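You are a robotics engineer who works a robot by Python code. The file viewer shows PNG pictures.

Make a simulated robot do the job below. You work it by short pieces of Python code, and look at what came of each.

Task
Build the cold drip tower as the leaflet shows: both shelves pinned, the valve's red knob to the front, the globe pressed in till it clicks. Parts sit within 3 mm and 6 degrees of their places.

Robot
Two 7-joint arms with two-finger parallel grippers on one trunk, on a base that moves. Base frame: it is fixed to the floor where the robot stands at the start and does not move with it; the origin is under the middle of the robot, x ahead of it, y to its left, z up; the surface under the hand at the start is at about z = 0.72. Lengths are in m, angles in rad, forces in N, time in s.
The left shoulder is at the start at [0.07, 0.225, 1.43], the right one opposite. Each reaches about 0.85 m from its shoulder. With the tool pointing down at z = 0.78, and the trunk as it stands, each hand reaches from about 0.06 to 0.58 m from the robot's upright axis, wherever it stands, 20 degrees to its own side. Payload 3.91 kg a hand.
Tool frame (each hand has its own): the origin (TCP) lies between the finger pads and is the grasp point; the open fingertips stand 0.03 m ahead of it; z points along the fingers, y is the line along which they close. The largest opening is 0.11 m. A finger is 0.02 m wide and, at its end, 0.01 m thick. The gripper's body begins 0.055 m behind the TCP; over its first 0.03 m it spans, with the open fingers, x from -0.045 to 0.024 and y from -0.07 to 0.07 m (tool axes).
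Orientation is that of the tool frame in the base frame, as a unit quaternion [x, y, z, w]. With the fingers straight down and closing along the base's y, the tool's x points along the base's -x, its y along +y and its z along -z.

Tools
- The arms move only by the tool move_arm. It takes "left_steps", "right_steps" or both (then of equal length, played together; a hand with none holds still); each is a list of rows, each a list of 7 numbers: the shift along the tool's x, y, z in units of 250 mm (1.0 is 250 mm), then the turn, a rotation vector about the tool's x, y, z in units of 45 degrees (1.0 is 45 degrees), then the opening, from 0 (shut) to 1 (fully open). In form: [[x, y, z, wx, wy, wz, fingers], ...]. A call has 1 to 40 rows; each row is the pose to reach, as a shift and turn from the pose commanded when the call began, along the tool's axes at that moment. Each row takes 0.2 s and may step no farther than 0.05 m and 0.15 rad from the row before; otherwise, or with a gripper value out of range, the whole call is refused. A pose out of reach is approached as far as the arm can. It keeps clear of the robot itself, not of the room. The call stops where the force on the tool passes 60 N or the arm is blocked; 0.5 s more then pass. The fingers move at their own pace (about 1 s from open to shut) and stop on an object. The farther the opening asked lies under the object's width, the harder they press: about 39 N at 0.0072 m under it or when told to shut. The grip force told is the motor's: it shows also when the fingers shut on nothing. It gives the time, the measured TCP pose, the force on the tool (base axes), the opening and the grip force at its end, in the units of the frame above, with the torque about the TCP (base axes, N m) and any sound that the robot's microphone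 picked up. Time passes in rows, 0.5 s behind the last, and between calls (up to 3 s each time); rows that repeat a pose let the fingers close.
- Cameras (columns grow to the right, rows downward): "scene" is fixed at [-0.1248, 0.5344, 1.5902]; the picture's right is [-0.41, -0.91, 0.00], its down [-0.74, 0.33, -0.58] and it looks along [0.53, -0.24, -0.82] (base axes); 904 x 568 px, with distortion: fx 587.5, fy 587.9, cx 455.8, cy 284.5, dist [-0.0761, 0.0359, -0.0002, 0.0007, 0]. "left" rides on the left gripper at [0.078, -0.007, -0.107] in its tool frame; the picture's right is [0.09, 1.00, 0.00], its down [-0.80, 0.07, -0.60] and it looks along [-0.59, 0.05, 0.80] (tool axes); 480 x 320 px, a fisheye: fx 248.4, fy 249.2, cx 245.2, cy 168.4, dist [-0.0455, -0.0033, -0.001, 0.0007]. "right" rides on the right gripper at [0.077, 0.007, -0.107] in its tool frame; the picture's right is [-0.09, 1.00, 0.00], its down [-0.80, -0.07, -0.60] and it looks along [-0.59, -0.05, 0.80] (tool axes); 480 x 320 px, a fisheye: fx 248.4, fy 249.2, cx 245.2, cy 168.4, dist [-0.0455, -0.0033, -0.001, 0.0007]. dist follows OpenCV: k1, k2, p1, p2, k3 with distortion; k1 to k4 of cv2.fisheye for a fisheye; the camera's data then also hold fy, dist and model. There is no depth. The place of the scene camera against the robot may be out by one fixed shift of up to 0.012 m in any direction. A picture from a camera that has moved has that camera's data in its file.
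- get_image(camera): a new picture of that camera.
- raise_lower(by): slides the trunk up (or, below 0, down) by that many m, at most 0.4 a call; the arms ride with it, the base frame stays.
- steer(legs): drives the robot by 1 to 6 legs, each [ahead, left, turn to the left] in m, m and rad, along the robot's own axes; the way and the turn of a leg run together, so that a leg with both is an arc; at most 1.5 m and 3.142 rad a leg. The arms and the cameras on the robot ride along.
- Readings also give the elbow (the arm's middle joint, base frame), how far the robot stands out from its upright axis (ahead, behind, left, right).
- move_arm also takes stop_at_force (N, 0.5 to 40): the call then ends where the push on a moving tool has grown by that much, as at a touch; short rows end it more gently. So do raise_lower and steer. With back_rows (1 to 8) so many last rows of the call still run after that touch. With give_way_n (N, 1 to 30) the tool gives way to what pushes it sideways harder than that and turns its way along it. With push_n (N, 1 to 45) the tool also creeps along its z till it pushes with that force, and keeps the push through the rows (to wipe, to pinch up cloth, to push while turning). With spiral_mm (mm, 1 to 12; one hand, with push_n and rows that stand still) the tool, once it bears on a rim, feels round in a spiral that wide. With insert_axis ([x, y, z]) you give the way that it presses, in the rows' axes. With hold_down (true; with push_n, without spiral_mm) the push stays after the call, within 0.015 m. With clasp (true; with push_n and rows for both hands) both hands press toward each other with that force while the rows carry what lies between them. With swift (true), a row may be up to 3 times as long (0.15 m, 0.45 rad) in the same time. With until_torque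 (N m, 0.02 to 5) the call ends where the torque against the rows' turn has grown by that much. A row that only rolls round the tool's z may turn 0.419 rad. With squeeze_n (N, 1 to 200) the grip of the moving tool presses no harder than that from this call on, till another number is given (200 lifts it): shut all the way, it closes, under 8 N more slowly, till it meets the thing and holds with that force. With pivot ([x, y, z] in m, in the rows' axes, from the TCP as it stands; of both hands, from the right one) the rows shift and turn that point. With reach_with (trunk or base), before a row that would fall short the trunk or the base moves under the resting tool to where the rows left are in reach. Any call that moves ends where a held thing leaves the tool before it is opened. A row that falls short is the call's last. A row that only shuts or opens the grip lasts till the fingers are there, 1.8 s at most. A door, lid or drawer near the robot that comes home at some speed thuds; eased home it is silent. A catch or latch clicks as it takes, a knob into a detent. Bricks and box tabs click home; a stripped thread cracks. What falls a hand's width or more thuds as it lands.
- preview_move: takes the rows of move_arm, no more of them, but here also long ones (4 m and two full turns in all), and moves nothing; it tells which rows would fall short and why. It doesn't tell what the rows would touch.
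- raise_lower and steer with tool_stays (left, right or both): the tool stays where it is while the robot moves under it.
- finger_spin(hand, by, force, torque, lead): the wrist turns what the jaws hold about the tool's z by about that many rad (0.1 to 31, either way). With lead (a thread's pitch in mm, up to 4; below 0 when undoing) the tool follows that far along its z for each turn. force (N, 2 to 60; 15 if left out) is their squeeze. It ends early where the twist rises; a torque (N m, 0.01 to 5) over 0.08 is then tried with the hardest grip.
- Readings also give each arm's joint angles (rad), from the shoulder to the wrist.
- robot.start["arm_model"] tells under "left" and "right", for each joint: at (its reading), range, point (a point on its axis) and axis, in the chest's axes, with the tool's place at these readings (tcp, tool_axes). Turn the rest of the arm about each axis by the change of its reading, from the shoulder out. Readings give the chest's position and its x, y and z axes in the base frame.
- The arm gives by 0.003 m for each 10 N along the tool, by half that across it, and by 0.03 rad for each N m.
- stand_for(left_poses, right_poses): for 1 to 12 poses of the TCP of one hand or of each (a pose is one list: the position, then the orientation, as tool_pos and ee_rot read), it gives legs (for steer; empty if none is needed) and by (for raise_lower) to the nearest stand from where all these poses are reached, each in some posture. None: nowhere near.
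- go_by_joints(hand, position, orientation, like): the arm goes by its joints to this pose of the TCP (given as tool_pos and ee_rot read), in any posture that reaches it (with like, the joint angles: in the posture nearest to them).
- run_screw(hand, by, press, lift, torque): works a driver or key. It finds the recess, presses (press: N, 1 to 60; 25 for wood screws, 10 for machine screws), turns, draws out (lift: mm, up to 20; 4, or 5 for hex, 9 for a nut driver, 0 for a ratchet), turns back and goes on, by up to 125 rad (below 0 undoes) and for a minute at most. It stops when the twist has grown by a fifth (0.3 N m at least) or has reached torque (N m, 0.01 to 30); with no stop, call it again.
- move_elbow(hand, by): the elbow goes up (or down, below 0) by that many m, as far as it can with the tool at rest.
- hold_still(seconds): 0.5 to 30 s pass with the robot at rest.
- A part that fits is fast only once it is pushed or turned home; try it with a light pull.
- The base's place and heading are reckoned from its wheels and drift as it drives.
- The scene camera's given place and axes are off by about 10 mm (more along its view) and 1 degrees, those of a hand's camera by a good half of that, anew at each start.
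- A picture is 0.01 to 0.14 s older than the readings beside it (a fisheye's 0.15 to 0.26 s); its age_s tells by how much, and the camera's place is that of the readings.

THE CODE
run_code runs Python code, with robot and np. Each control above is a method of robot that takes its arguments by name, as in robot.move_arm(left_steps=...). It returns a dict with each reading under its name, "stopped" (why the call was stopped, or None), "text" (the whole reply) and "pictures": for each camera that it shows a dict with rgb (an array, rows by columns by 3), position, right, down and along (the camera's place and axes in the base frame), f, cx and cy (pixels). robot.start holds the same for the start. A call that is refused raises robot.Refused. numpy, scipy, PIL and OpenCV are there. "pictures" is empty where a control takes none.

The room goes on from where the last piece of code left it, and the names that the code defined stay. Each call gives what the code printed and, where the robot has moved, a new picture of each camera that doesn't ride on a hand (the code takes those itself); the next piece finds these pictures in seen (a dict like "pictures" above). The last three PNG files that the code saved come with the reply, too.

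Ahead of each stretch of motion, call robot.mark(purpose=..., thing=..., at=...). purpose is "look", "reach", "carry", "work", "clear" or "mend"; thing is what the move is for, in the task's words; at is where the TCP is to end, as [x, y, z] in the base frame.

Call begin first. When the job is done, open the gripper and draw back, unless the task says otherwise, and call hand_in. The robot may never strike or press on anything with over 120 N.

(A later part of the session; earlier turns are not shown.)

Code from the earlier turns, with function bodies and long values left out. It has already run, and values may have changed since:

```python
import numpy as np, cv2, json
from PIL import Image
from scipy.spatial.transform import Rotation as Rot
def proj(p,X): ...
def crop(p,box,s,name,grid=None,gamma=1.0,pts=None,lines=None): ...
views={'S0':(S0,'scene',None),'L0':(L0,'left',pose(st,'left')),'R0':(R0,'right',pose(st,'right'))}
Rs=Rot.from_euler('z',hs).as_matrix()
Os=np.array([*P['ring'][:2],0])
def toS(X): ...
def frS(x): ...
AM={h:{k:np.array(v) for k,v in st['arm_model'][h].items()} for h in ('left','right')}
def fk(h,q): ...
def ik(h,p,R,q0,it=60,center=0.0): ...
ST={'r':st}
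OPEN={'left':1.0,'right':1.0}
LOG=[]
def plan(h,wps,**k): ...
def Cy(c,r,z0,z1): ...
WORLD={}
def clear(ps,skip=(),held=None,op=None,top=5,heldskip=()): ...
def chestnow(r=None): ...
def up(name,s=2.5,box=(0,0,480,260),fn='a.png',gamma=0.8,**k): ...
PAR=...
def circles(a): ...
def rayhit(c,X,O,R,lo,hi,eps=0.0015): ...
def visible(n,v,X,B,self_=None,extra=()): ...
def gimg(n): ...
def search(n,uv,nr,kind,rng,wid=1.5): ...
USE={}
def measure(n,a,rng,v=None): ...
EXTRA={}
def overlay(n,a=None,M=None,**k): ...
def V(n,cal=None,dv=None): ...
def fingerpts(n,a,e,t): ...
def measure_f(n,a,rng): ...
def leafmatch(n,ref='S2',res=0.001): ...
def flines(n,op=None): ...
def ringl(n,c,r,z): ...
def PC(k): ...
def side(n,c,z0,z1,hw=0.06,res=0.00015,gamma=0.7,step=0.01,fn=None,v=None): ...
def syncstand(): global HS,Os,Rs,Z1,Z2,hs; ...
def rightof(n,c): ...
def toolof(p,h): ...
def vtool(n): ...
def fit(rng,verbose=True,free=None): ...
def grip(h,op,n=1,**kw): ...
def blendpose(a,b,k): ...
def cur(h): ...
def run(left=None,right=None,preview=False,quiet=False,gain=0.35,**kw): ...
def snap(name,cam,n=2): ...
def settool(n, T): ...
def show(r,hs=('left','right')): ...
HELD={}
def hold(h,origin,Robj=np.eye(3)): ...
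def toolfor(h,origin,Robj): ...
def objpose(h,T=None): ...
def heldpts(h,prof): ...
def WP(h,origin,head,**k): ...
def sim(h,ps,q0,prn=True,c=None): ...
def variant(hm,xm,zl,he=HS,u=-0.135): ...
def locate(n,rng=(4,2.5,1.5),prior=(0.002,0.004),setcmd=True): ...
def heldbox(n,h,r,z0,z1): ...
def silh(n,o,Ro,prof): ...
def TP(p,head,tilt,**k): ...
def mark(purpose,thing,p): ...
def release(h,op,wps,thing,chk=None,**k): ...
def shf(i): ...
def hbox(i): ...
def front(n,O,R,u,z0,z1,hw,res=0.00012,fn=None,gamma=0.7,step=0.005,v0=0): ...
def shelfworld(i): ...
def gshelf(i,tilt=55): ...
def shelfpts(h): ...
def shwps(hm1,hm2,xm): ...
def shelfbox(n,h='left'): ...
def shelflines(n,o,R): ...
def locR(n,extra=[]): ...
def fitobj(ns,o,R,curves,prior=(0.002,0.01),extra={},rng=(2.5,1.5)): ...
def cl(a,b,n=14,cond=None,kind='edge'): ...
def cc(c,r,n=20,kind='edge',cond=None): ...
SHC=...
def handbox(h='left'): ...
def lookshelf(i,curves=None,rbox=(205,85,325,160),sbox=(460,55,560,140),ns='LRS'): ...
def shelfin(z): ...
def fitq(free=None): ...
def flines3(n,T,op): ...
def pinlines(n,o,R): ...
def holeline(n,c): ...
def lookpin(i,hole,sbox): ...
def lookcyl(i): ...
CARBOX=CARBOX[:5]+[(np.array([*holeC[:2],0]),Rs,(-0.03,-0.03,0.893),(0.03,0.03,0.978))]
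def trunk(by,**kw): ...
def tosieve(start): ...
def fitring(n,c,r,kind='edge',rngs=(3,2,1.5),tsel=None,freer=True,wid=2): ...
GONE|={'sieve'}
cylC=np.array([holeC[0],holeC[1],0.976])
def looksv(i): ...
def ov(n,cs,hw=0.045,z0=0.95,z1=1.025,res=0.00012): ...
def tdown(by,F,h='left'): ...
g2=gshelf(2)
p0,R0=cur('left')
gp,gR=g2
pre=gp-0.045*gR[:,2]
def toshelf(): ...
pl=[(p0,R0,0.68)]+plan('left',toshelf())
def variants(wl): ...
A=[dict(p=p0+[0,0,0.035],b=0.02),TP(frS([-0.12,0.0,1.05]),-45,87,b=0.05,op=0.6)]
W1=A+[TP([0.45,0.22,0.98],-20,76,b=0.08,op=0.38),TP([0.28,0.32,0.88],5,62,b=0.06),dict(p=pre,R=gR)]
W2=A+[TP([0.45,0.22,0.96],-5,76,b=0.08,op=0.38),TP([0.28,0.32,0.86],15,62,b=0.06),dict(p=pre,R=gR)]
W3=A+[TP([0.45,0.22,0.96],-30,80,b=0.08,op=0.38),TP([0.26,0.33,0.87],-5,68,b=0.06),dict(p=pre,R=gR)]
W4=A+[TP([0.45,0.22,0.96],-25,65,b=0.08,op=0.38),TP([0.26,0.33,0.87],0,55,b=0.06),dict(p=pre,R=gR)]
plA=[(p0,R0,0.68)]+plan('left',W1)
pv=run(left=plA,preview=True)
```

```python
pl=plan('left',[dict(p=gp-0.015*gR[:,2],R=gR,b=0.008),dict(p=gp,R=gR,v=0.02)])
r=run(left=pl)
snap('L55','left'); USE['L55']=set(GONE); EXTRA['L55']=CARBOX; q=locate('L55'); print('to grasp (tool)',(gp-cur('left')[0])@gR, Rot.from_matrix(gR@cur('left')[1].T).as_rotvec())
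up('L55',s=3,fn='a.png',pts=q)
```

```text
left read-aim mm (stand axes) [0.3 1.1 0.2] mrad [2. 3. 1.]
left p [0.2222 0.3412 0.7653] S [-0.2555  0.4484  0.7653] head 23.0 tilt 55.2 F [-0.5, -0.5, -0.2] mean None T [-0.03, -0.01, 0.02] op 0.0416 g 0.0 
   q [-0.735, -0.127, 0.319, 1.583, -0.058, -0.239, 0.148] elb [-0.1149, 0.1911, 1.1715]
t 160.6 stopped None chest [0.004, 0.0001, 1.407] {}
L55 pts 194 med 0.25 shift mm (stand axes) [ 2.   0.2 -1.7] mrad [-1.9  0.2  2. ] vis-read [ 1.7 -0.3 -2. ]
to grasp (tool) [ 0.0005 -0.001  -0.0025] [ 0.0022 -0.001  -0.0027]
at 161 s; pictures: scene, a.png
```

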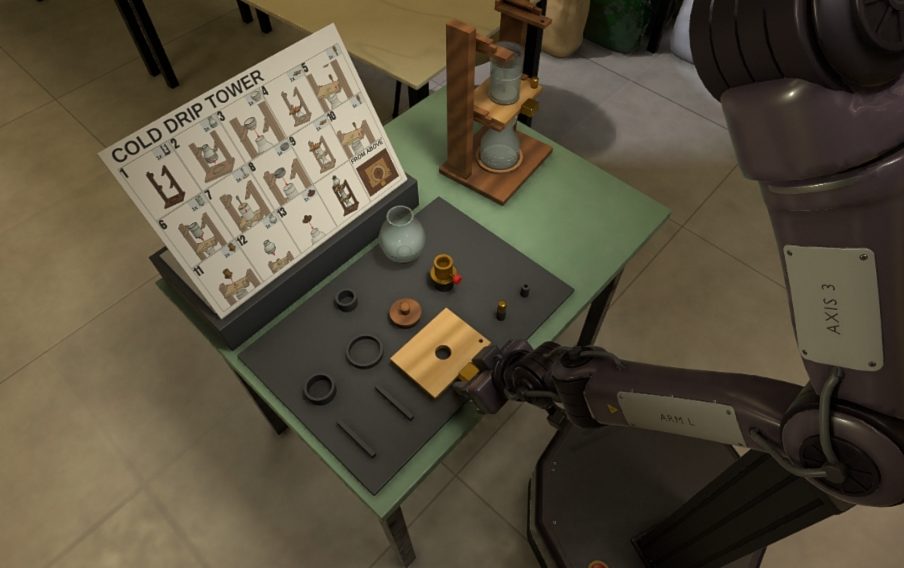

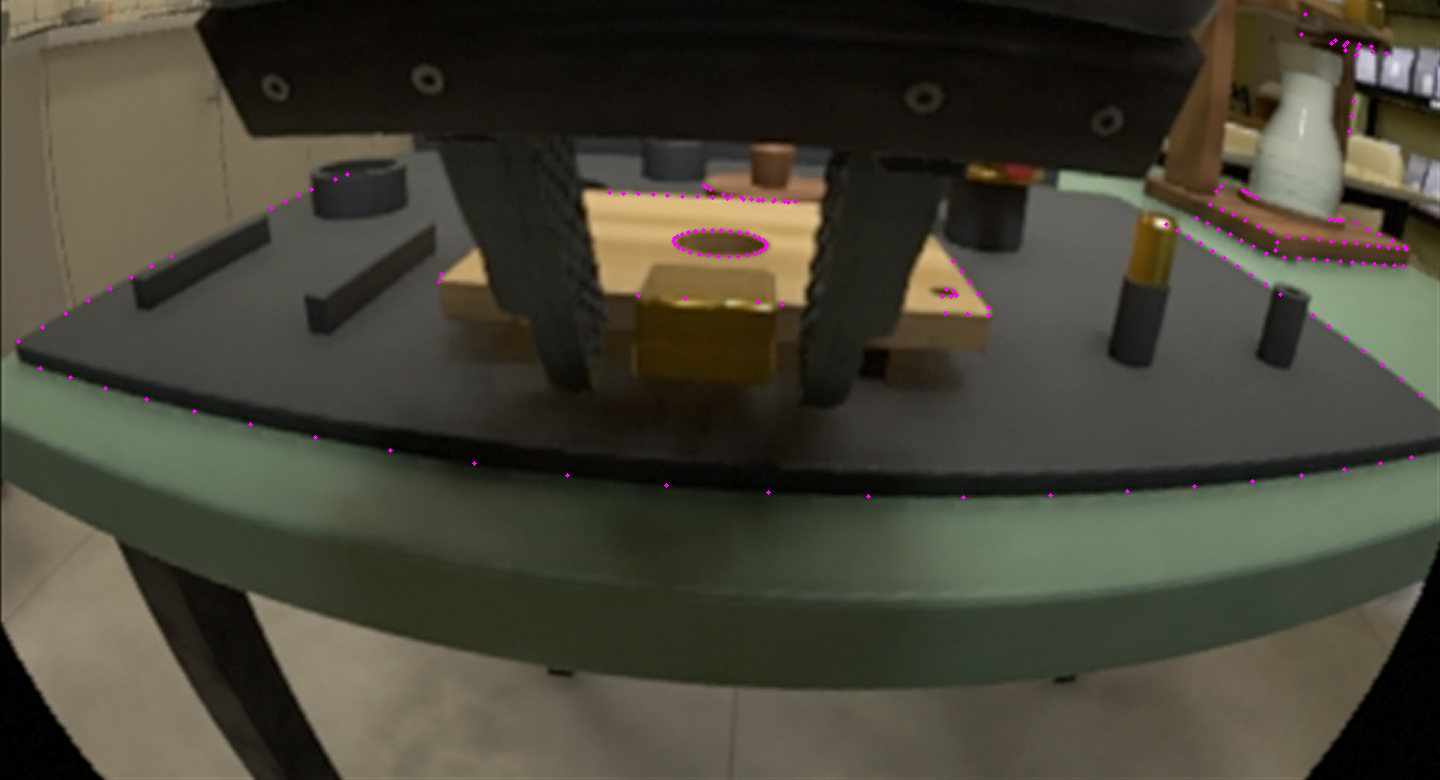

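```python
H1=HELD['left']
r=grip('left',0.0,squeeze_n=39)
snap('L56','left'); USE['L56']=set(GONE)|{'shelf2','shole2','spin2'}; O2,R2=shf(2); EXTRA['L56']=CARBOX+[(O2,R2,(-0.07,-0.069,0.727),(0.057,0.069,0.76))]; q=locate('L56')
oo,RR=fitobj(['L56'],O2+[0,0,0.7406],R2,SHC,prior=(0.001,0.005))
hold('left',oo,RR); print(HELD['left'][0], (oo-O2)@R2, Rot.from_matrix(RR@R2.T).as_rotvec())
GONE|={'shelf2','shole2','spin2'}
Z2=PAR['z2']; HP=shelfpts('left')
pl=plan('left',[dict(p=cur('left')[0]+[0,0,0.05],b=0.03),WP('left',[0.40,0.27,0.95],12,b=0.1),WP('left',frS([-0.19,0.03,Z2+0.012]),HS-3,b=0.05),WP('left',frS([-0.14,-0.0012,Z2+0.007]),HS,b=0.015),WP('left',frS([-0.114,-0.0012,Z2+0.005]),HS,v=0.025)])
clear(pl,skip=('sh2',),held=HP,op=0.027,top=8); run(left=pl,preview=True); _=sim('left',pl+[(*toolfor('left',frS([0.004,0,Z2]),Rs),0)],ST['r']['left_joint angles'])
up('L56',s=3,fn='a.png',pts=q)
```

```text
left p [0.2212 0.3409 0.7643] S [-0.2565  0.4486  0.7643] head 23.1 tilt 55.3 F [-0.1, 0.0, 1.6] mean [0.14, 0.18, 0.58] T [0.01, 0.01, 0.02] op 0.0273 g 38.7 
   q [-0.735, -0.131, 0.318, 1.583, -0.054, -0.239, 0.145] elb [-0.117, 0.1924, 1.1757]
t 162.4 stopped None chest [0.0043, 0.0003, 1.407] {}
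L56 pts 121 med 0.18 shift mm (stand axes) [ 0.4 -0.  -0.4] mrad [1.3 1.3 0. ] vis-read [ 2.6 -0.5 -1.2]
fit {'L56': (45, 0.21)} pos [-0.1817  0.4393  0.7402] rot [ 0.0023 -0.0008 -0.1164] shift [ 0.6  0.4 -0.4]
[-0.0466 -0.0008  0.0603] [0.0005 0.0004 0.7402] [ 0.0024  0.0003 -0.0035]
clear: held/rail2 20@17, held/lid 21@0, fing/table 23@0, held/valve 24@1, held/oring 29@0, held/table 30@0, held/feet1 44@0, held/pinB 52@1
18 rows: every row is in reach
1 [-0.75 -0.13  0.32  1.64 -0.06 -0.28  0.15] 0.0 [-0.12   0.19   1.177]
5 [-0.85 -0.19  0.19  2.1  -0.01 -0.63  0.04] 0.0 [-0.14   0.169  1.199]
9 [-0.67 -0.27 -0.32  2.24  0.81 -0.79 -0.57] 0.0001 [-0.094  0.137  1.171]
13 [-0.3  -0.37 -0.73  1.93  1.44 -0.6  -0.65] 0.0165 [0.003 0.102 1.141]
17 [ 0.17 -0.37 -0.73  1.44  1.44 -0.84 -0.28] 0.0489 [0.132 0.102 1.14 ]
19 [ 0.54 -0.37 -0.52  1.09  1.39 -1.   -0.29] 0.0 [0.226 0.105 1.179]
at 162 s; pictures: scene, a.png
```

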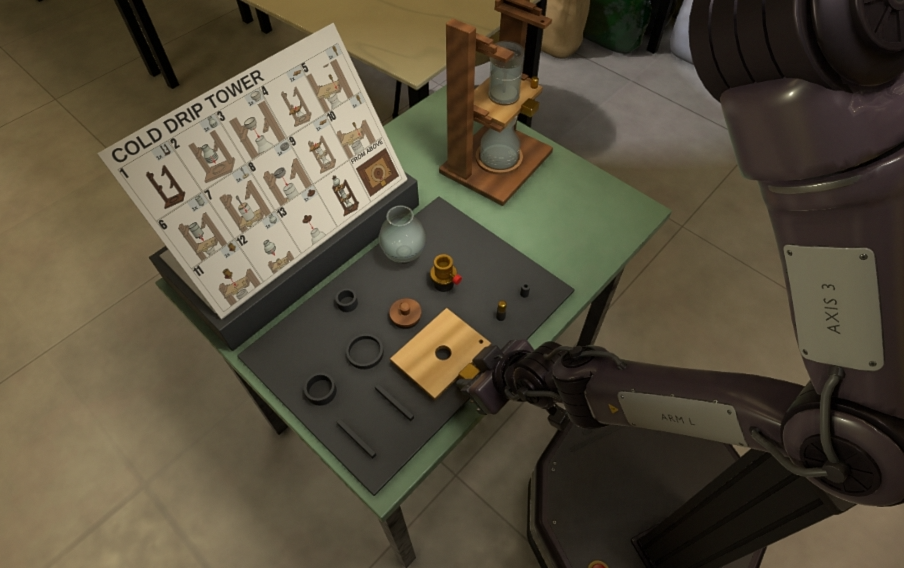

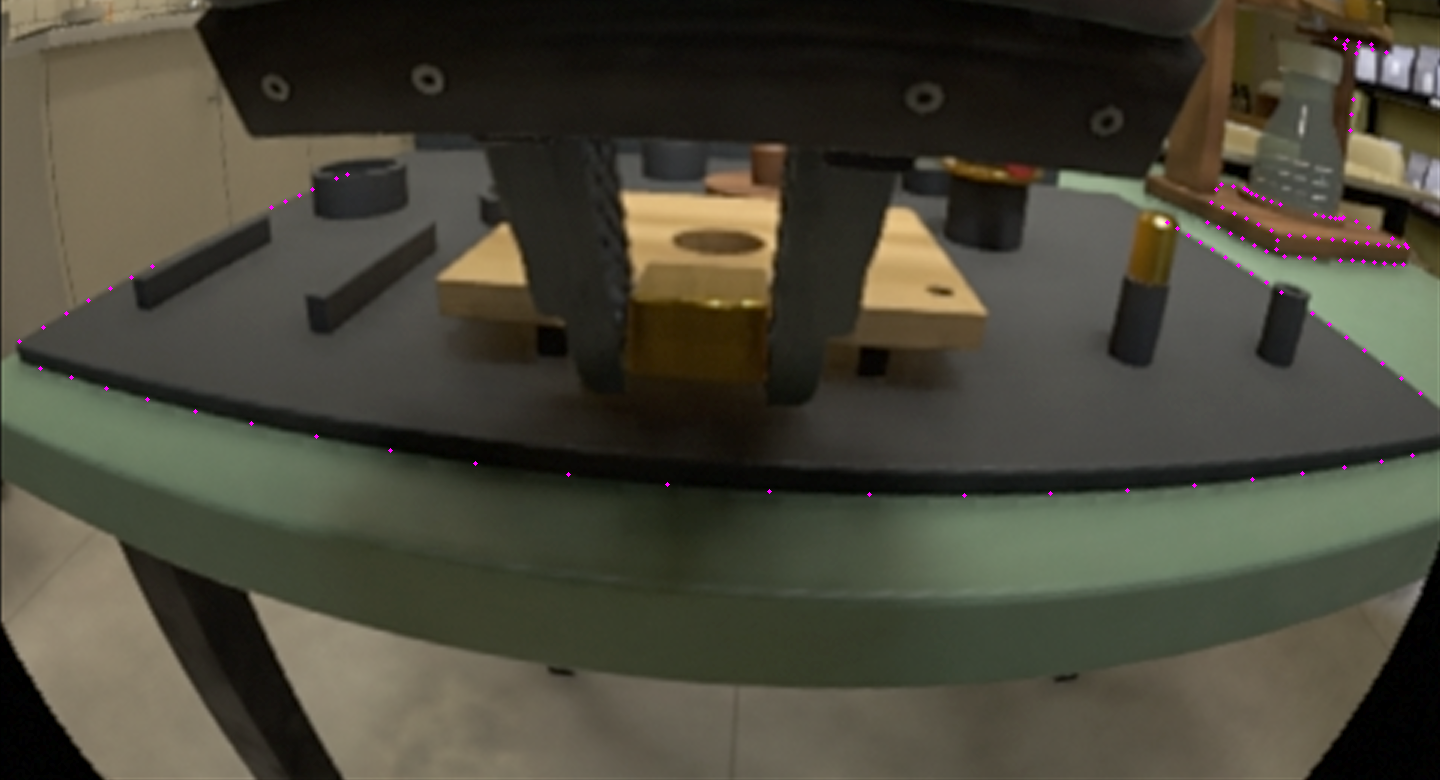

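```python
for r_ in LOG:
    if 54<r_['time_s']<75: print(r_['time_s'],r_['left_tool_pos'],r_['left_joint angles'],r_['left_elbow'],r_['chest position'][2])
def family(h,p,R,zc=None):
    c,Rc=chestnow(); 
    if zc: c=np.array([c[0],c[1],zc])
    rng=AM[h]['range']; out=[]; rs=np.random.RandomState(0)
    for i in range(40):
        s=rng[:,0]+(rng[:,1]-rng[:,0])*(0.15+0.7*rs.rand(7))
        q,e=ik(h,(p-c)@Rc,Rc.T@R,s,it=50,center=0)
        if e<5e-4: out.append((q,np.min(np.minimum(q-rng[:,0],rng[:,1]-q)),c+Rc@fk(h,q)[2][3]))
    out.sort(key=lambda t:t[0][1])
    for q,m,E in out[::max(1,len(out)//8)]: print('  ',q.round(2),round(m,2),E.round(3))
for u in (-0.114,0.004):
    print(u); family('left',*toolfor('left',frS([u,0,Z2]),Rs))
```

```text
54.3 [0.1638, 0.4799, 0.7646] [-0.878, -0.072, 0.808, 1.838, -0.613, -0.316, 0.393] [-0.1536, 0.218, 1.0913] 1.2899
55.1 [0.1639, 0.4804, 0.7654] [-0.881, -0.073, 0.81, 1.845, -0.606, -0.319, 0.386] [-0.1509, 0.2167, 1.0895] 1.2899
59.8 [0.499, -0.0168, 0.9089] [0.73, 0.11, -1.468, 1.475, 0.969, -1.751, 0.887] [0.2728, 0.237, 1.0668] 1.289
62.2 [0.5287, -0.0029, 0.9138] [0.696, 0.105, -1.34, 1.428, 0.927, -1.695, 0.805] [0.2649, 0.2345, 1.0606] 1.2889
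63.6 [0.5354, 0.0022, 0.9118] [0.689, 0.106, -1.325, 1.417, 0.923, -1.674, 0.801] [0.2628, 0.2393, 1.0597] 1.289
64.9 [0.5358, 0.0013, 0.9119] [0.679, 0.106, -1.307, 1.419, 0.918, -1.665, 0.791] [0.264, 0.2402, 1.059] 1.2889
66.5 [0.5363, 0.001, 0.912] [0.675, 0.103, -1.297, 1.415, 0.915, -1.66, 0.787] [0.2634, 0.2345, 1.0571] 1.2905
69.2 [0.5637, 0.0161, 0.9107] [0.646, 0.084, -1.182, 1.36, 0.864, -1.588, 0.73] [0.2581, 0.2321, 1.0533] 1.2892
71.7 [0.5998, 0.0392, 0.9119] [0.62, 0.047, -1.007, 1.274, 0.768, -1.489, 0.658] [0.2523, 0.2208, 1.0486] 1.2899
73.0 [0.5992, 0.0389, 0.9117] [0.616, 0.052, -1.002, 1.286, 0.766, -1.494, 0.653] [0.253, 0.2237, 1.0528] 1.2879
-0.114
   [ 1.82 -0.31 -2.33  1.47 -1.16 -0.13 -2.41] 0.09 [0.345 0.116 1.465]
   [ 1.57 -0.13 -2.02  1.39 -1.43 -0.45 -2.59] 0.04 [0.365 0.165 1.4  ]
   [ 0.52 -0.03 -0.77  1.47 -1.13 -1.83  2.36] 0.18 [0.232 0.199 1.156]
   [ 0.53  0.   -0.81  1.5  -1.01 -1.81  2.27] 0.2 [0.233 0.209 1.156]
   [ 0.55  0.09 -0.94  1.57 -0.59 -1.77  1.97] 0.24 [0.237 0.233 1.158]
   [ 0.72  0.15 -1.36  1.56  0.71 -1.78  1.05] 0.23 [0.27  0.247 1.185]
   [ 0.6   0.15 -1.11  1.61 -0.05 -1.75  1.59] 0.26 [0.246 0.251 1.166]
   [ 0.62  0.16 -1.15  1.61  0.08 -1.75  1.5 ] 0.26 [0.249 0.252 1.168]
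   [ 0.63  0.16 -1.2   1.6   0.22 -1.75  1.4 ] 0.26 [0.253 0.253 1.172]
0.004
   [ 0.54 -0.37 -0.52  1.09  1.39 -1.   -0.29] 0.03 [0.226 0.105 1.179]
   [ 0.54 -0.37 -0.52  1.09  1.39 -1.   -0.29] 0.03 [0.226 0.105 1.179]
   [ 0.54 -0.37 -0.52  1.09  1.39 -1.   -0.29] 0.03 [0.226 0.105 1.179]
   [ 0.63 -0.11 -0.91  1.15  1.25 -1.4   0.12] 0.21 [0.255 0.175 1.176]
   [ 1.57 -0.01 -2.05  1.16 -1.22 -0.42 -2.97] 0.03 [0.37  0.203 1.398]
   [ 0.91  0.1  -0.95  1.15 -1.26 -1.39  2.54] 0.2 [0.314 0.236 1.233]
   [ 1.2   0.11 -1.4   1.1  -1.39 -0.98  2.95] 0.05 [0.351 0.235 1.302]
   [ 0.79  0.11 -0.84  1.24 -0.97 -1.5   2.2 ] 0.49 [0.291 0.241 1.206]
   [ 0.69  0.14 -0.85  1.34 -0.47 -1.55  1.72] 0.46 [0.271 0.249 1.186]
at 162 s; pictures: none, as the robot has not moved
```

```python
def tryw(w,h='left',skip=('sh2',),held=None,op=None,extra=[]):
    pl=plan(h,w); o=sim(h,pl+extra,ST['r'][h+'_joint angles'],prn=False); Q=np.array([x[0] for x in o]); E=np.array([x[2] for x in o]); rng=AM[h]['range']
    print(len(pl),'margin',np.minimum(Q.min(0)-rng[:,0],rng[:,1]-Q.max(0)).round(2),'err',round(max(x[1] for x in o),4),'end',Q[len(pl)-1].round(2),'elb',E[len(pl)-1].round(3)); clear(pl,skip=skip,held=held,op=op,top=4); return pl
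p0=cur('left')[0]
tail=[WP('left',frS([-0.145,0.0,Z2+0.007]),HS-2,b=0.02),WP('left',frS([-0.114,-0.0012,Z2+0.005]),HS,v=0.025)]
for mid in ([WP('left',[0.42,0.30,0.93],0,b=0.08),WP('left',[0.51,0.14,1.03],-5,b=0.06)],[WP('left',[0.44,0.30,0.93],-5,b=0.08),WP('left',[0.52,0.13,1.03],-10,b=0.06)],[WP('left',[0.47,0.26,0.97],-10,b=0.1),WP('left',[0.52,0.08,1.035],0,b=0.06)],[WP('left',[0.47,0.26,0.97],-20,b=0.1),WP('left',[0.52,0.08,1.035],-10,b=0.06)]):
    pl=tryw([dict(p=p0+[0,0,0.06],b=0.035)]+mid+tail,held=HP,op=0.027)
```

```text
19 margin [0.31 0.25 1.12 0.27 0.7  0.18 1.95] err 0.0001 end [ 0.73  0.14 -1.37  1.55  0.76 -1.79  1.02] elb [0.273 0.246 1.188]
clear: held/rail2 19@13, held/lid 21@0, fing/table 22@0, held/valve 26@1
20 margin [0.32 0.25 1.23 0.31 0.89 0.21 1.77] err 0.0002 end [ 0.68  0.16 -1.28  1.59  0.48 -1.77  1.21] elb [0.263 0.251 1.179]
clear: held/rail2 11@13, held/lid 21@0, fing/table 22@0, held/valve 26@1
20 margin [0.31 0.25 1.16 0.3  0.82 0.2  1.88] err 0.0001 end [ 0.71  0.15 -1.34  1.57  0.65 -1.78  1.09] elb [0.269 0.248 1.184]
clear: held/rail2 19@13, held/lid 21@0, fing/table 22@0, held/valve 26@1
21 margin [0.31 0.25 1.3  0.32 0.49 0.22 1.63] err 0.0001 end [ 0.65  0.16 -1.21  1.6   0.27 -1.76  1.36] elb [0.256 0.252 1.174]
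clear: held/rail2 10@13, held/lid 21@0, fing/table 23@0, held/valve 26@1
at 162 s; pictures: none, as the robot has not moved
```

```python
pl=tryw([dict(p=p0+[0,0,0.06],b=0.035),WP('left',[0.42,0.29,0.935],0,b=0.08),WP('left',[0.495,0.13,1.035],-5,b=0.06)]+tail,held=HP,op=0.027)
pv=run(left=pl,preview=True)
if 'every row is in reach' in pv['text']:
    mark('carry','upper shelf',toolfor('left',frS([0.001,0,Z2]),Rs)[0])
    r=run(left=pl)
    def looksh(i,curves=None,ns='LR'):
        L,R_,S_='L%d'%i,'R%d'%i,'S%d'%i
        snap(L,'left'); snap(R_,'right'); snap(S_,'scene')
        USE[L]=USE['L19']|GONE; EXTRA[L]=CARBOX+shelfbox(L)+TOWER; q=locate(L); locR(R_,shelfbox(R_)+TOWER)
        o,Ro=objpose('left'); print('model',toS(o),Rot.from_matrix(Rs.T@Ro).as_rotvec()); hb=handbox()
        up(L,s=3.5,box=(40,0,440,220),fn='a.png',pts=q)
        return o,Ro,hb
    TOWER=[(np.array([*cylC[:2],0]),Rs,(-0.03,-0.03,0.894),(0.03,0.03,0.991)),(np.array([*Os[:2],0]),Rs,(-0.0443,-0.067,PAR['z1']),(0.056,0.066,PAR['z1']+0.0097))]
    o,Ro,hb=looksh(57)
    up('R57',s=3.5,box=(40,0,440,220),fn='b.png')
```

```text
19 margin [0.31 0.25 1.07 0.24 0.59 0.17 2.02] err 0.0002 end [ 0.75  0.13 -1.41  1.54  0.86 -1.8   0.94] elb [0.278 0.242 1.192]
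clear: held/rail2 20@18, held/lid 21@0, fing/table 22@0, held/valve 26@1
19 rows: every row is in reach
left read-aim mm (stand axes) [-5.3  2.9  1.1] mrad [-3.  1. -7.]
left p [ 0.496  -0.0169  1.0577] S [-0.1919  0.0021  1.0577] head 28.9 tilt 55.3 F [0.0, -0.7, -1.4] mean None T [-0.04, 0.04, -0.02] op 0.0273 g 39.2 
   q [0.731, 0.162, -1.374, 1.611, 0.665, -1.812, 1.108] elb [0.2734, 0.2562, 1.1864]
t 167.4 stopped None chest [0.0072, -0.0027, 1.406] {}
L57 pts 207 med 0.2 shift mm (stand axes) [-3.5  0.9  0.4] mrad [-1.8  2.8 -1.9] vis-read [-0.3 -1.  -0. ]
R57 pts 145 med 0.22 shift mm (stand axes) [-2.6 -1.4  0. ] mrad [ 2.7 -2.5 -2.5] vis-read [-1.2 -1.1 -0.6]
model [-0.1197  0.0002  1.0344] [-0.0031  0.0033 -0.0047]
at 167 s; pictures: scene, a.png, b.png
```

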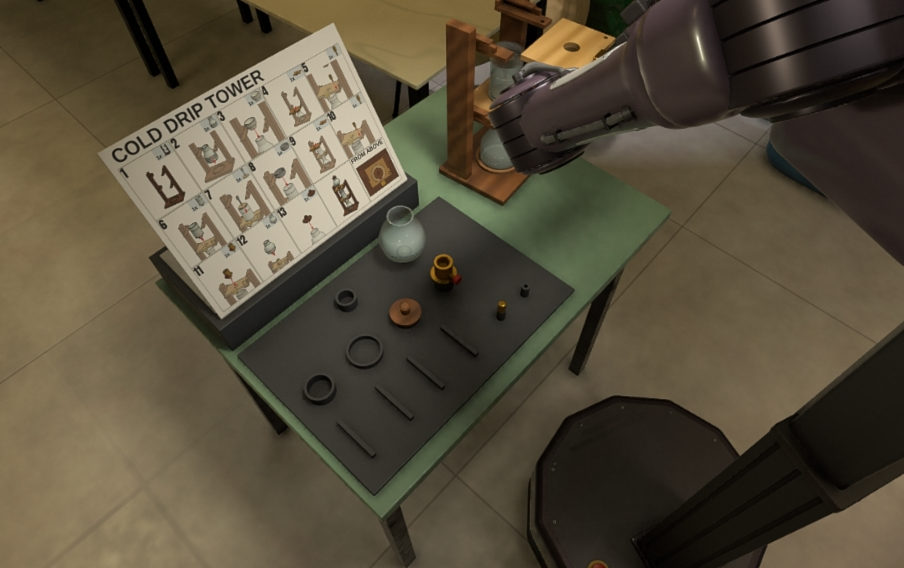

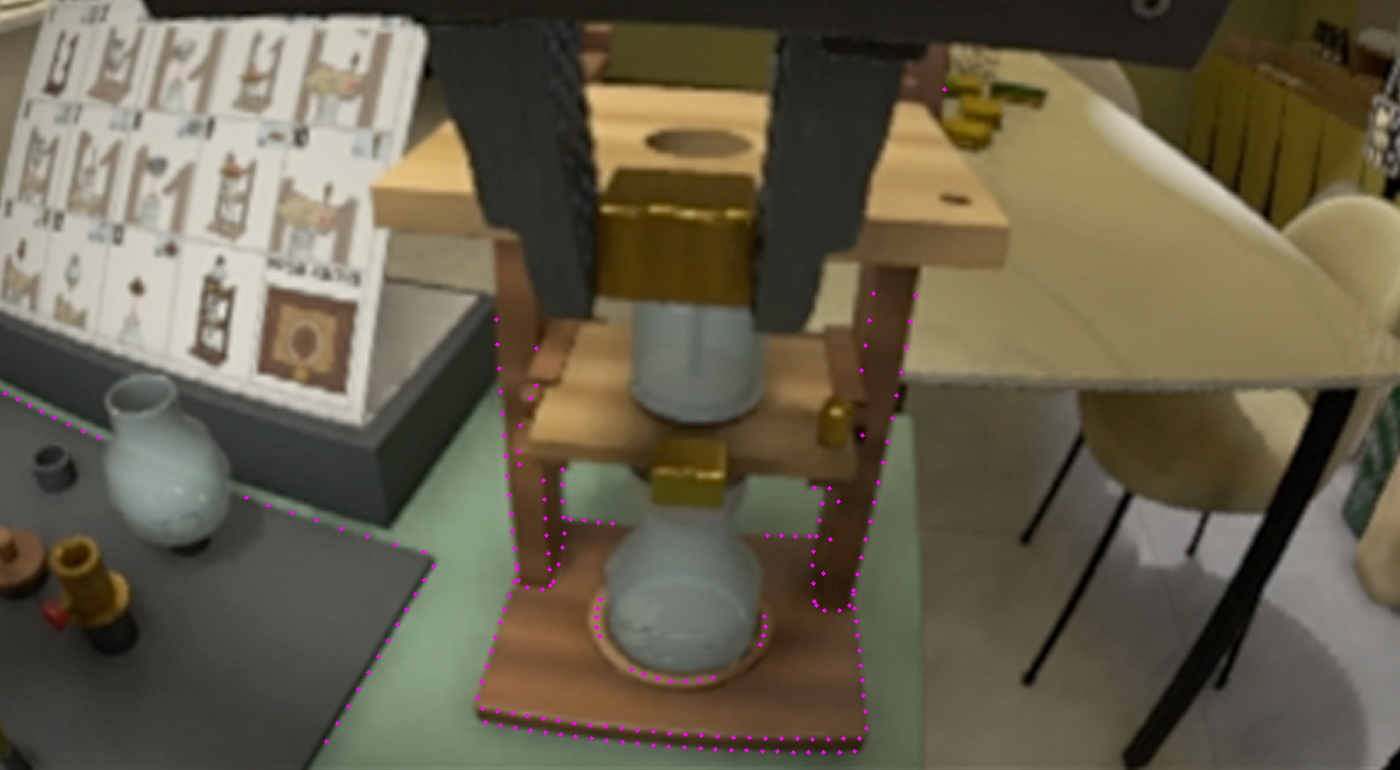

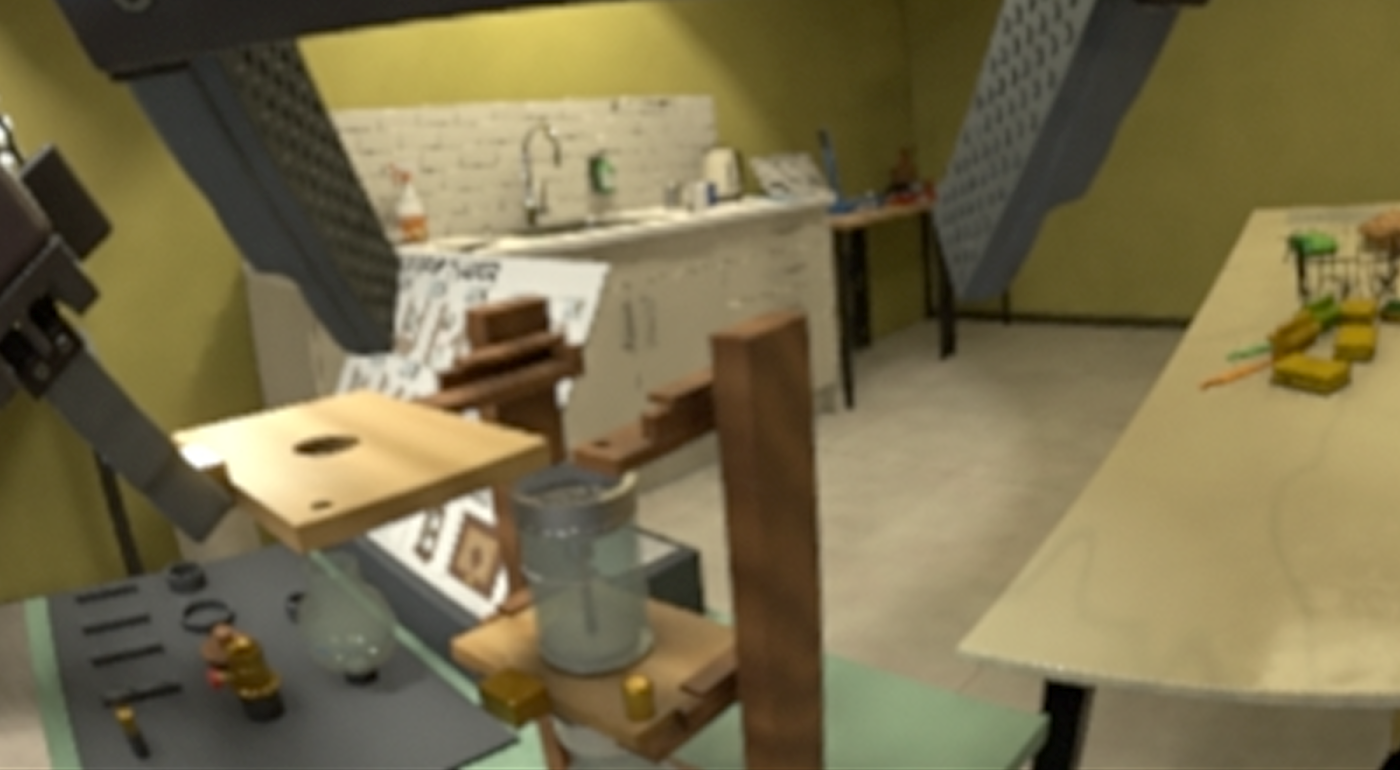

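```python
for ns in (['L57'],['R57'],['S57'],['L57','R57','S57']):
    oo,RR=fitobj(ns,o,Ro,SHC,extra={'R57':hb,'S57':hb})
def shl(n,oo,RR): return [proj(V(n),c[0]@RR.T+oo) for c in SHC]
up('R57',box=(230,60,400,150),s=9,fn='b.png',pts=np.concatenate(shl('R57',oo,RR)))
crop(views['S57'][0],(480,0,630,90),10,'c.png',gamma=0.8,pts=np.concatenate(shl('S57',oo,RR)))
```

```text
fit {'L57': (49, 0.21)} pos [-0.1184  0.0002  1.034 ] rot [-0.0049  0.0015 -0.0085] shift [ 1.4  0.  -0.4]
fit {'R57': (92, 0.33)} pos [-0.1202 -0.0005  1.0343] rot [-0.0006  0.0086 -0.0074] shift [-0.5 -0.7 -0.1]
fit {'S57': (76, 0.19)} pos [-0.1172  0.0015  1.0347] rot [-0.0072  0.0074 -0.0104] shift [2.5 1.3 0.3]
fit {'L57': (48, 0.24), 'R57': (90, 0.5), 'S57': (75, 0.31)} pos [-0.1173  0.0001  1.0337] rot [-0.0037  0.0025 -0.0101] shift [ 2.5 -0.1 -0.7]
at 167 s; pictures: b.png, c.png
```

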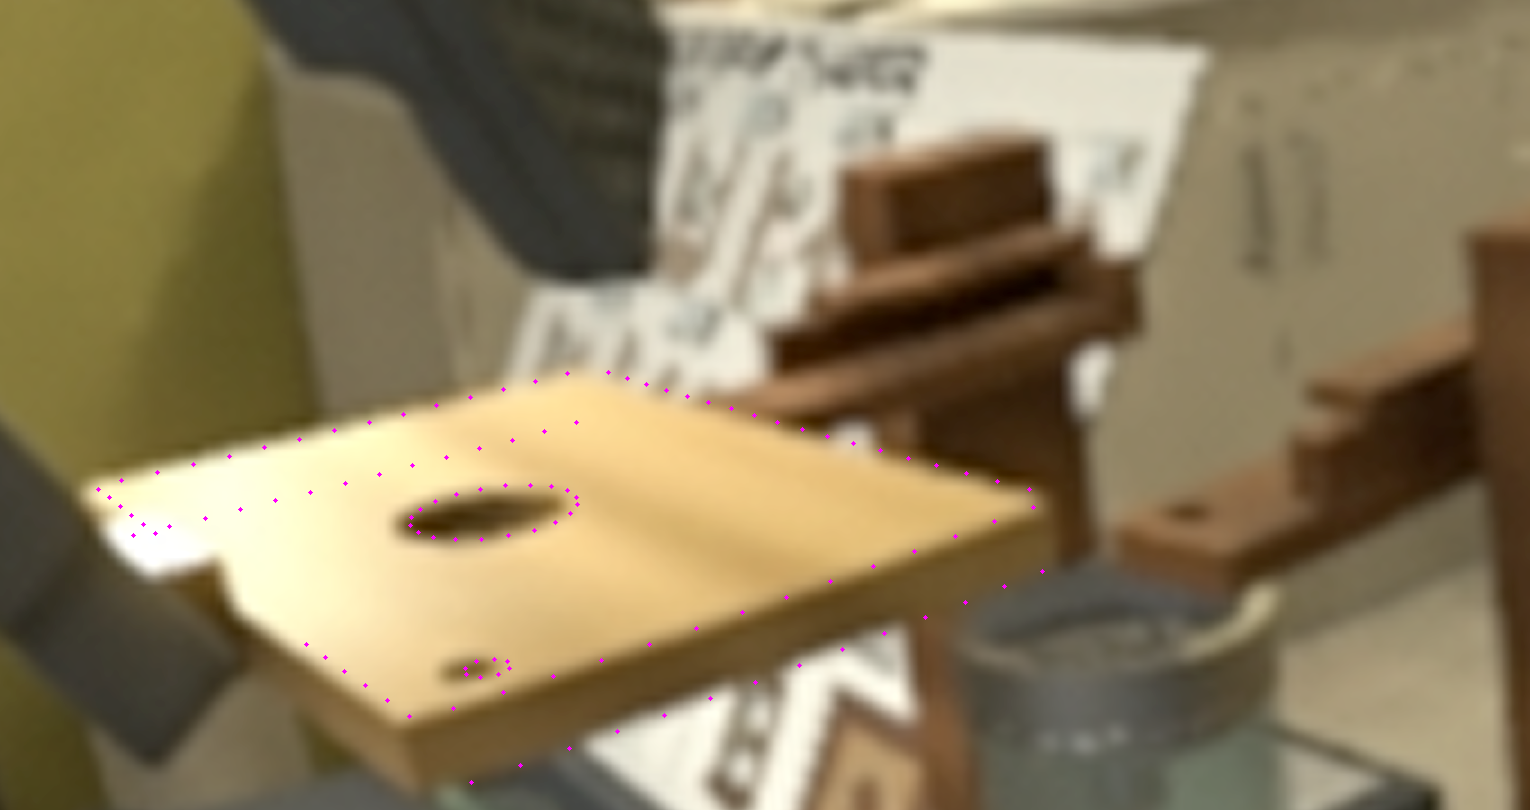

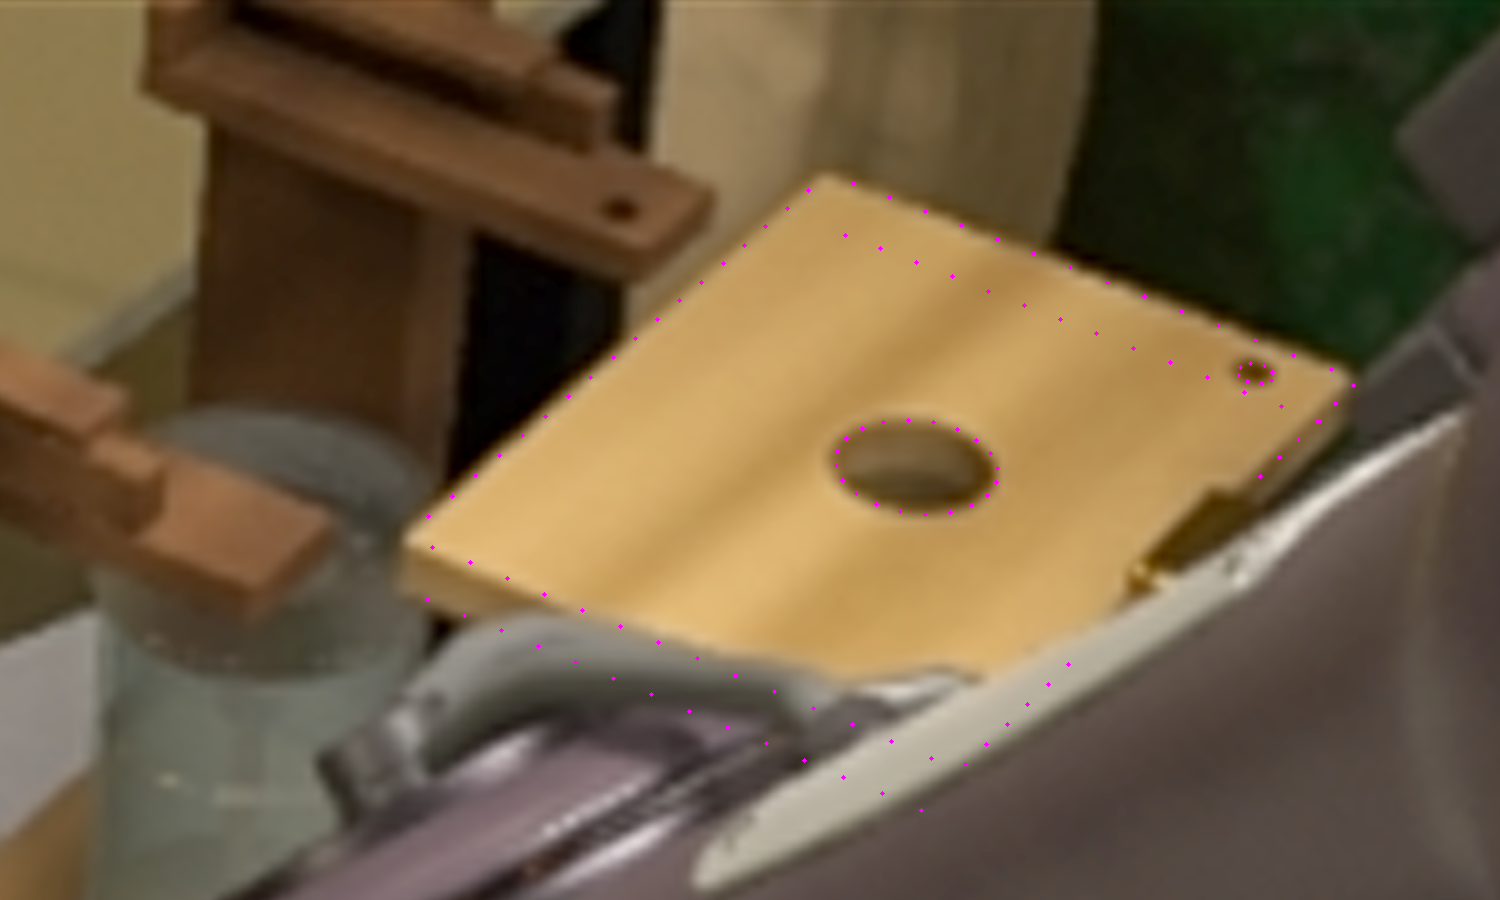

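```python
oo=frS([-0.1185,0.0002,1.034]); RR=Rs@Rot.from_rotvec([-0.004,0.005,-0.009]).as_matrix(); hold('left',oo,RR)
pl=plan('left',[WP('left',frS([-0.10,-0.0012,Z2+0.004]),HS,v=0.025,b=0.005),WP('left',frS([-0.081,-0.0012,Z2+0.0022]),HS,v=0.015)])
r=run(left=pl,stop_at_force=6)
o,Ro,hb=looksh(58)
for ns in (['L58'],['R58'],['S58'],['L58','R58','S58']):
    oo,RR=fitobj(ns,o,Ro,SHC,extra={'R58':hb,'S58':hb})
up('R58',box=(210,60,360,150),s=10,fn='b.png',pts=np.concatenate(shl('R58',oo,RR)))
crop(views['S58'][0],(465,0,615,90),10,'c.png',gamma=0.8,pts=np.concatenate(shl('S58',oo,RR)))
```

```text
left read-aim mm (stand axes) [ 0.3 -0.1  2.5] mrad [ 1. -1. -3.]
left p [ 0.5302 -0.0015  1.0566] S [-0.1546 -0.0012  1.0566] head 29.8 tilt 55.1 F [0.2, 0.0, -0.6] mean None T [-0.04, 0.07, 0.0] op 0.0273 g 38.7 
   q [0.707, 0.155, -1.274, 1.538, 0.642, -1.747, 1.035] elb [0.2679, 0.2533, 1.1835]
t 169.3 stopped None chest [0.0074, -0.0027, 1.406] {}
L58 pts 173 med 0.18 shift mm (stand axes) [-2.6  0.4  1. ] mrad [1.7 0.6 0.4] vis-read [-2.8  0.6 -0.5]
R58 pts 117 med 0.22 shift mm (stand axes) [-0.8 -0.1 -0.1] mrad [ 0.  -1.  -0.3] vis-read [-3.2 -1.4  0.2]
model [-0.0835 -0.0007  1.0327] [ 0.0023  0.0005 -0.0004]
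fit {'L58': (45, 0.18)} pos [-0.0833 -0.0008  1.0326] rot [ 0.0005 -0.0009 -0.0032] shift [ 0.2 -0.1 -0.1]
fit {'R58': (90, 0.31)} pos [-0.0839 -0.0015  1.0326] rot [ 0.0058  0.0003 -0.0115] shift [-0.4 -0.8 -0.1]
fit {'S58': (90, 0.09)} pos [-0.0805  0.0008  1.0327] rot [-0.0021  0.0018 -0.0024] shift [ 3.   1.4 -0. ]
fit {'L58': (44, 0.38), 'R58': (80, 0.4), 'S58': (90, 0.16)} pos [-0.0801 -0.0008  1.0317] rot [-0.0019 -0.0012 -0.0065] shift [ 3.4 -0.1 -1. ]
at 169 s; pictures: scene, a.png, b.png, c.png
```

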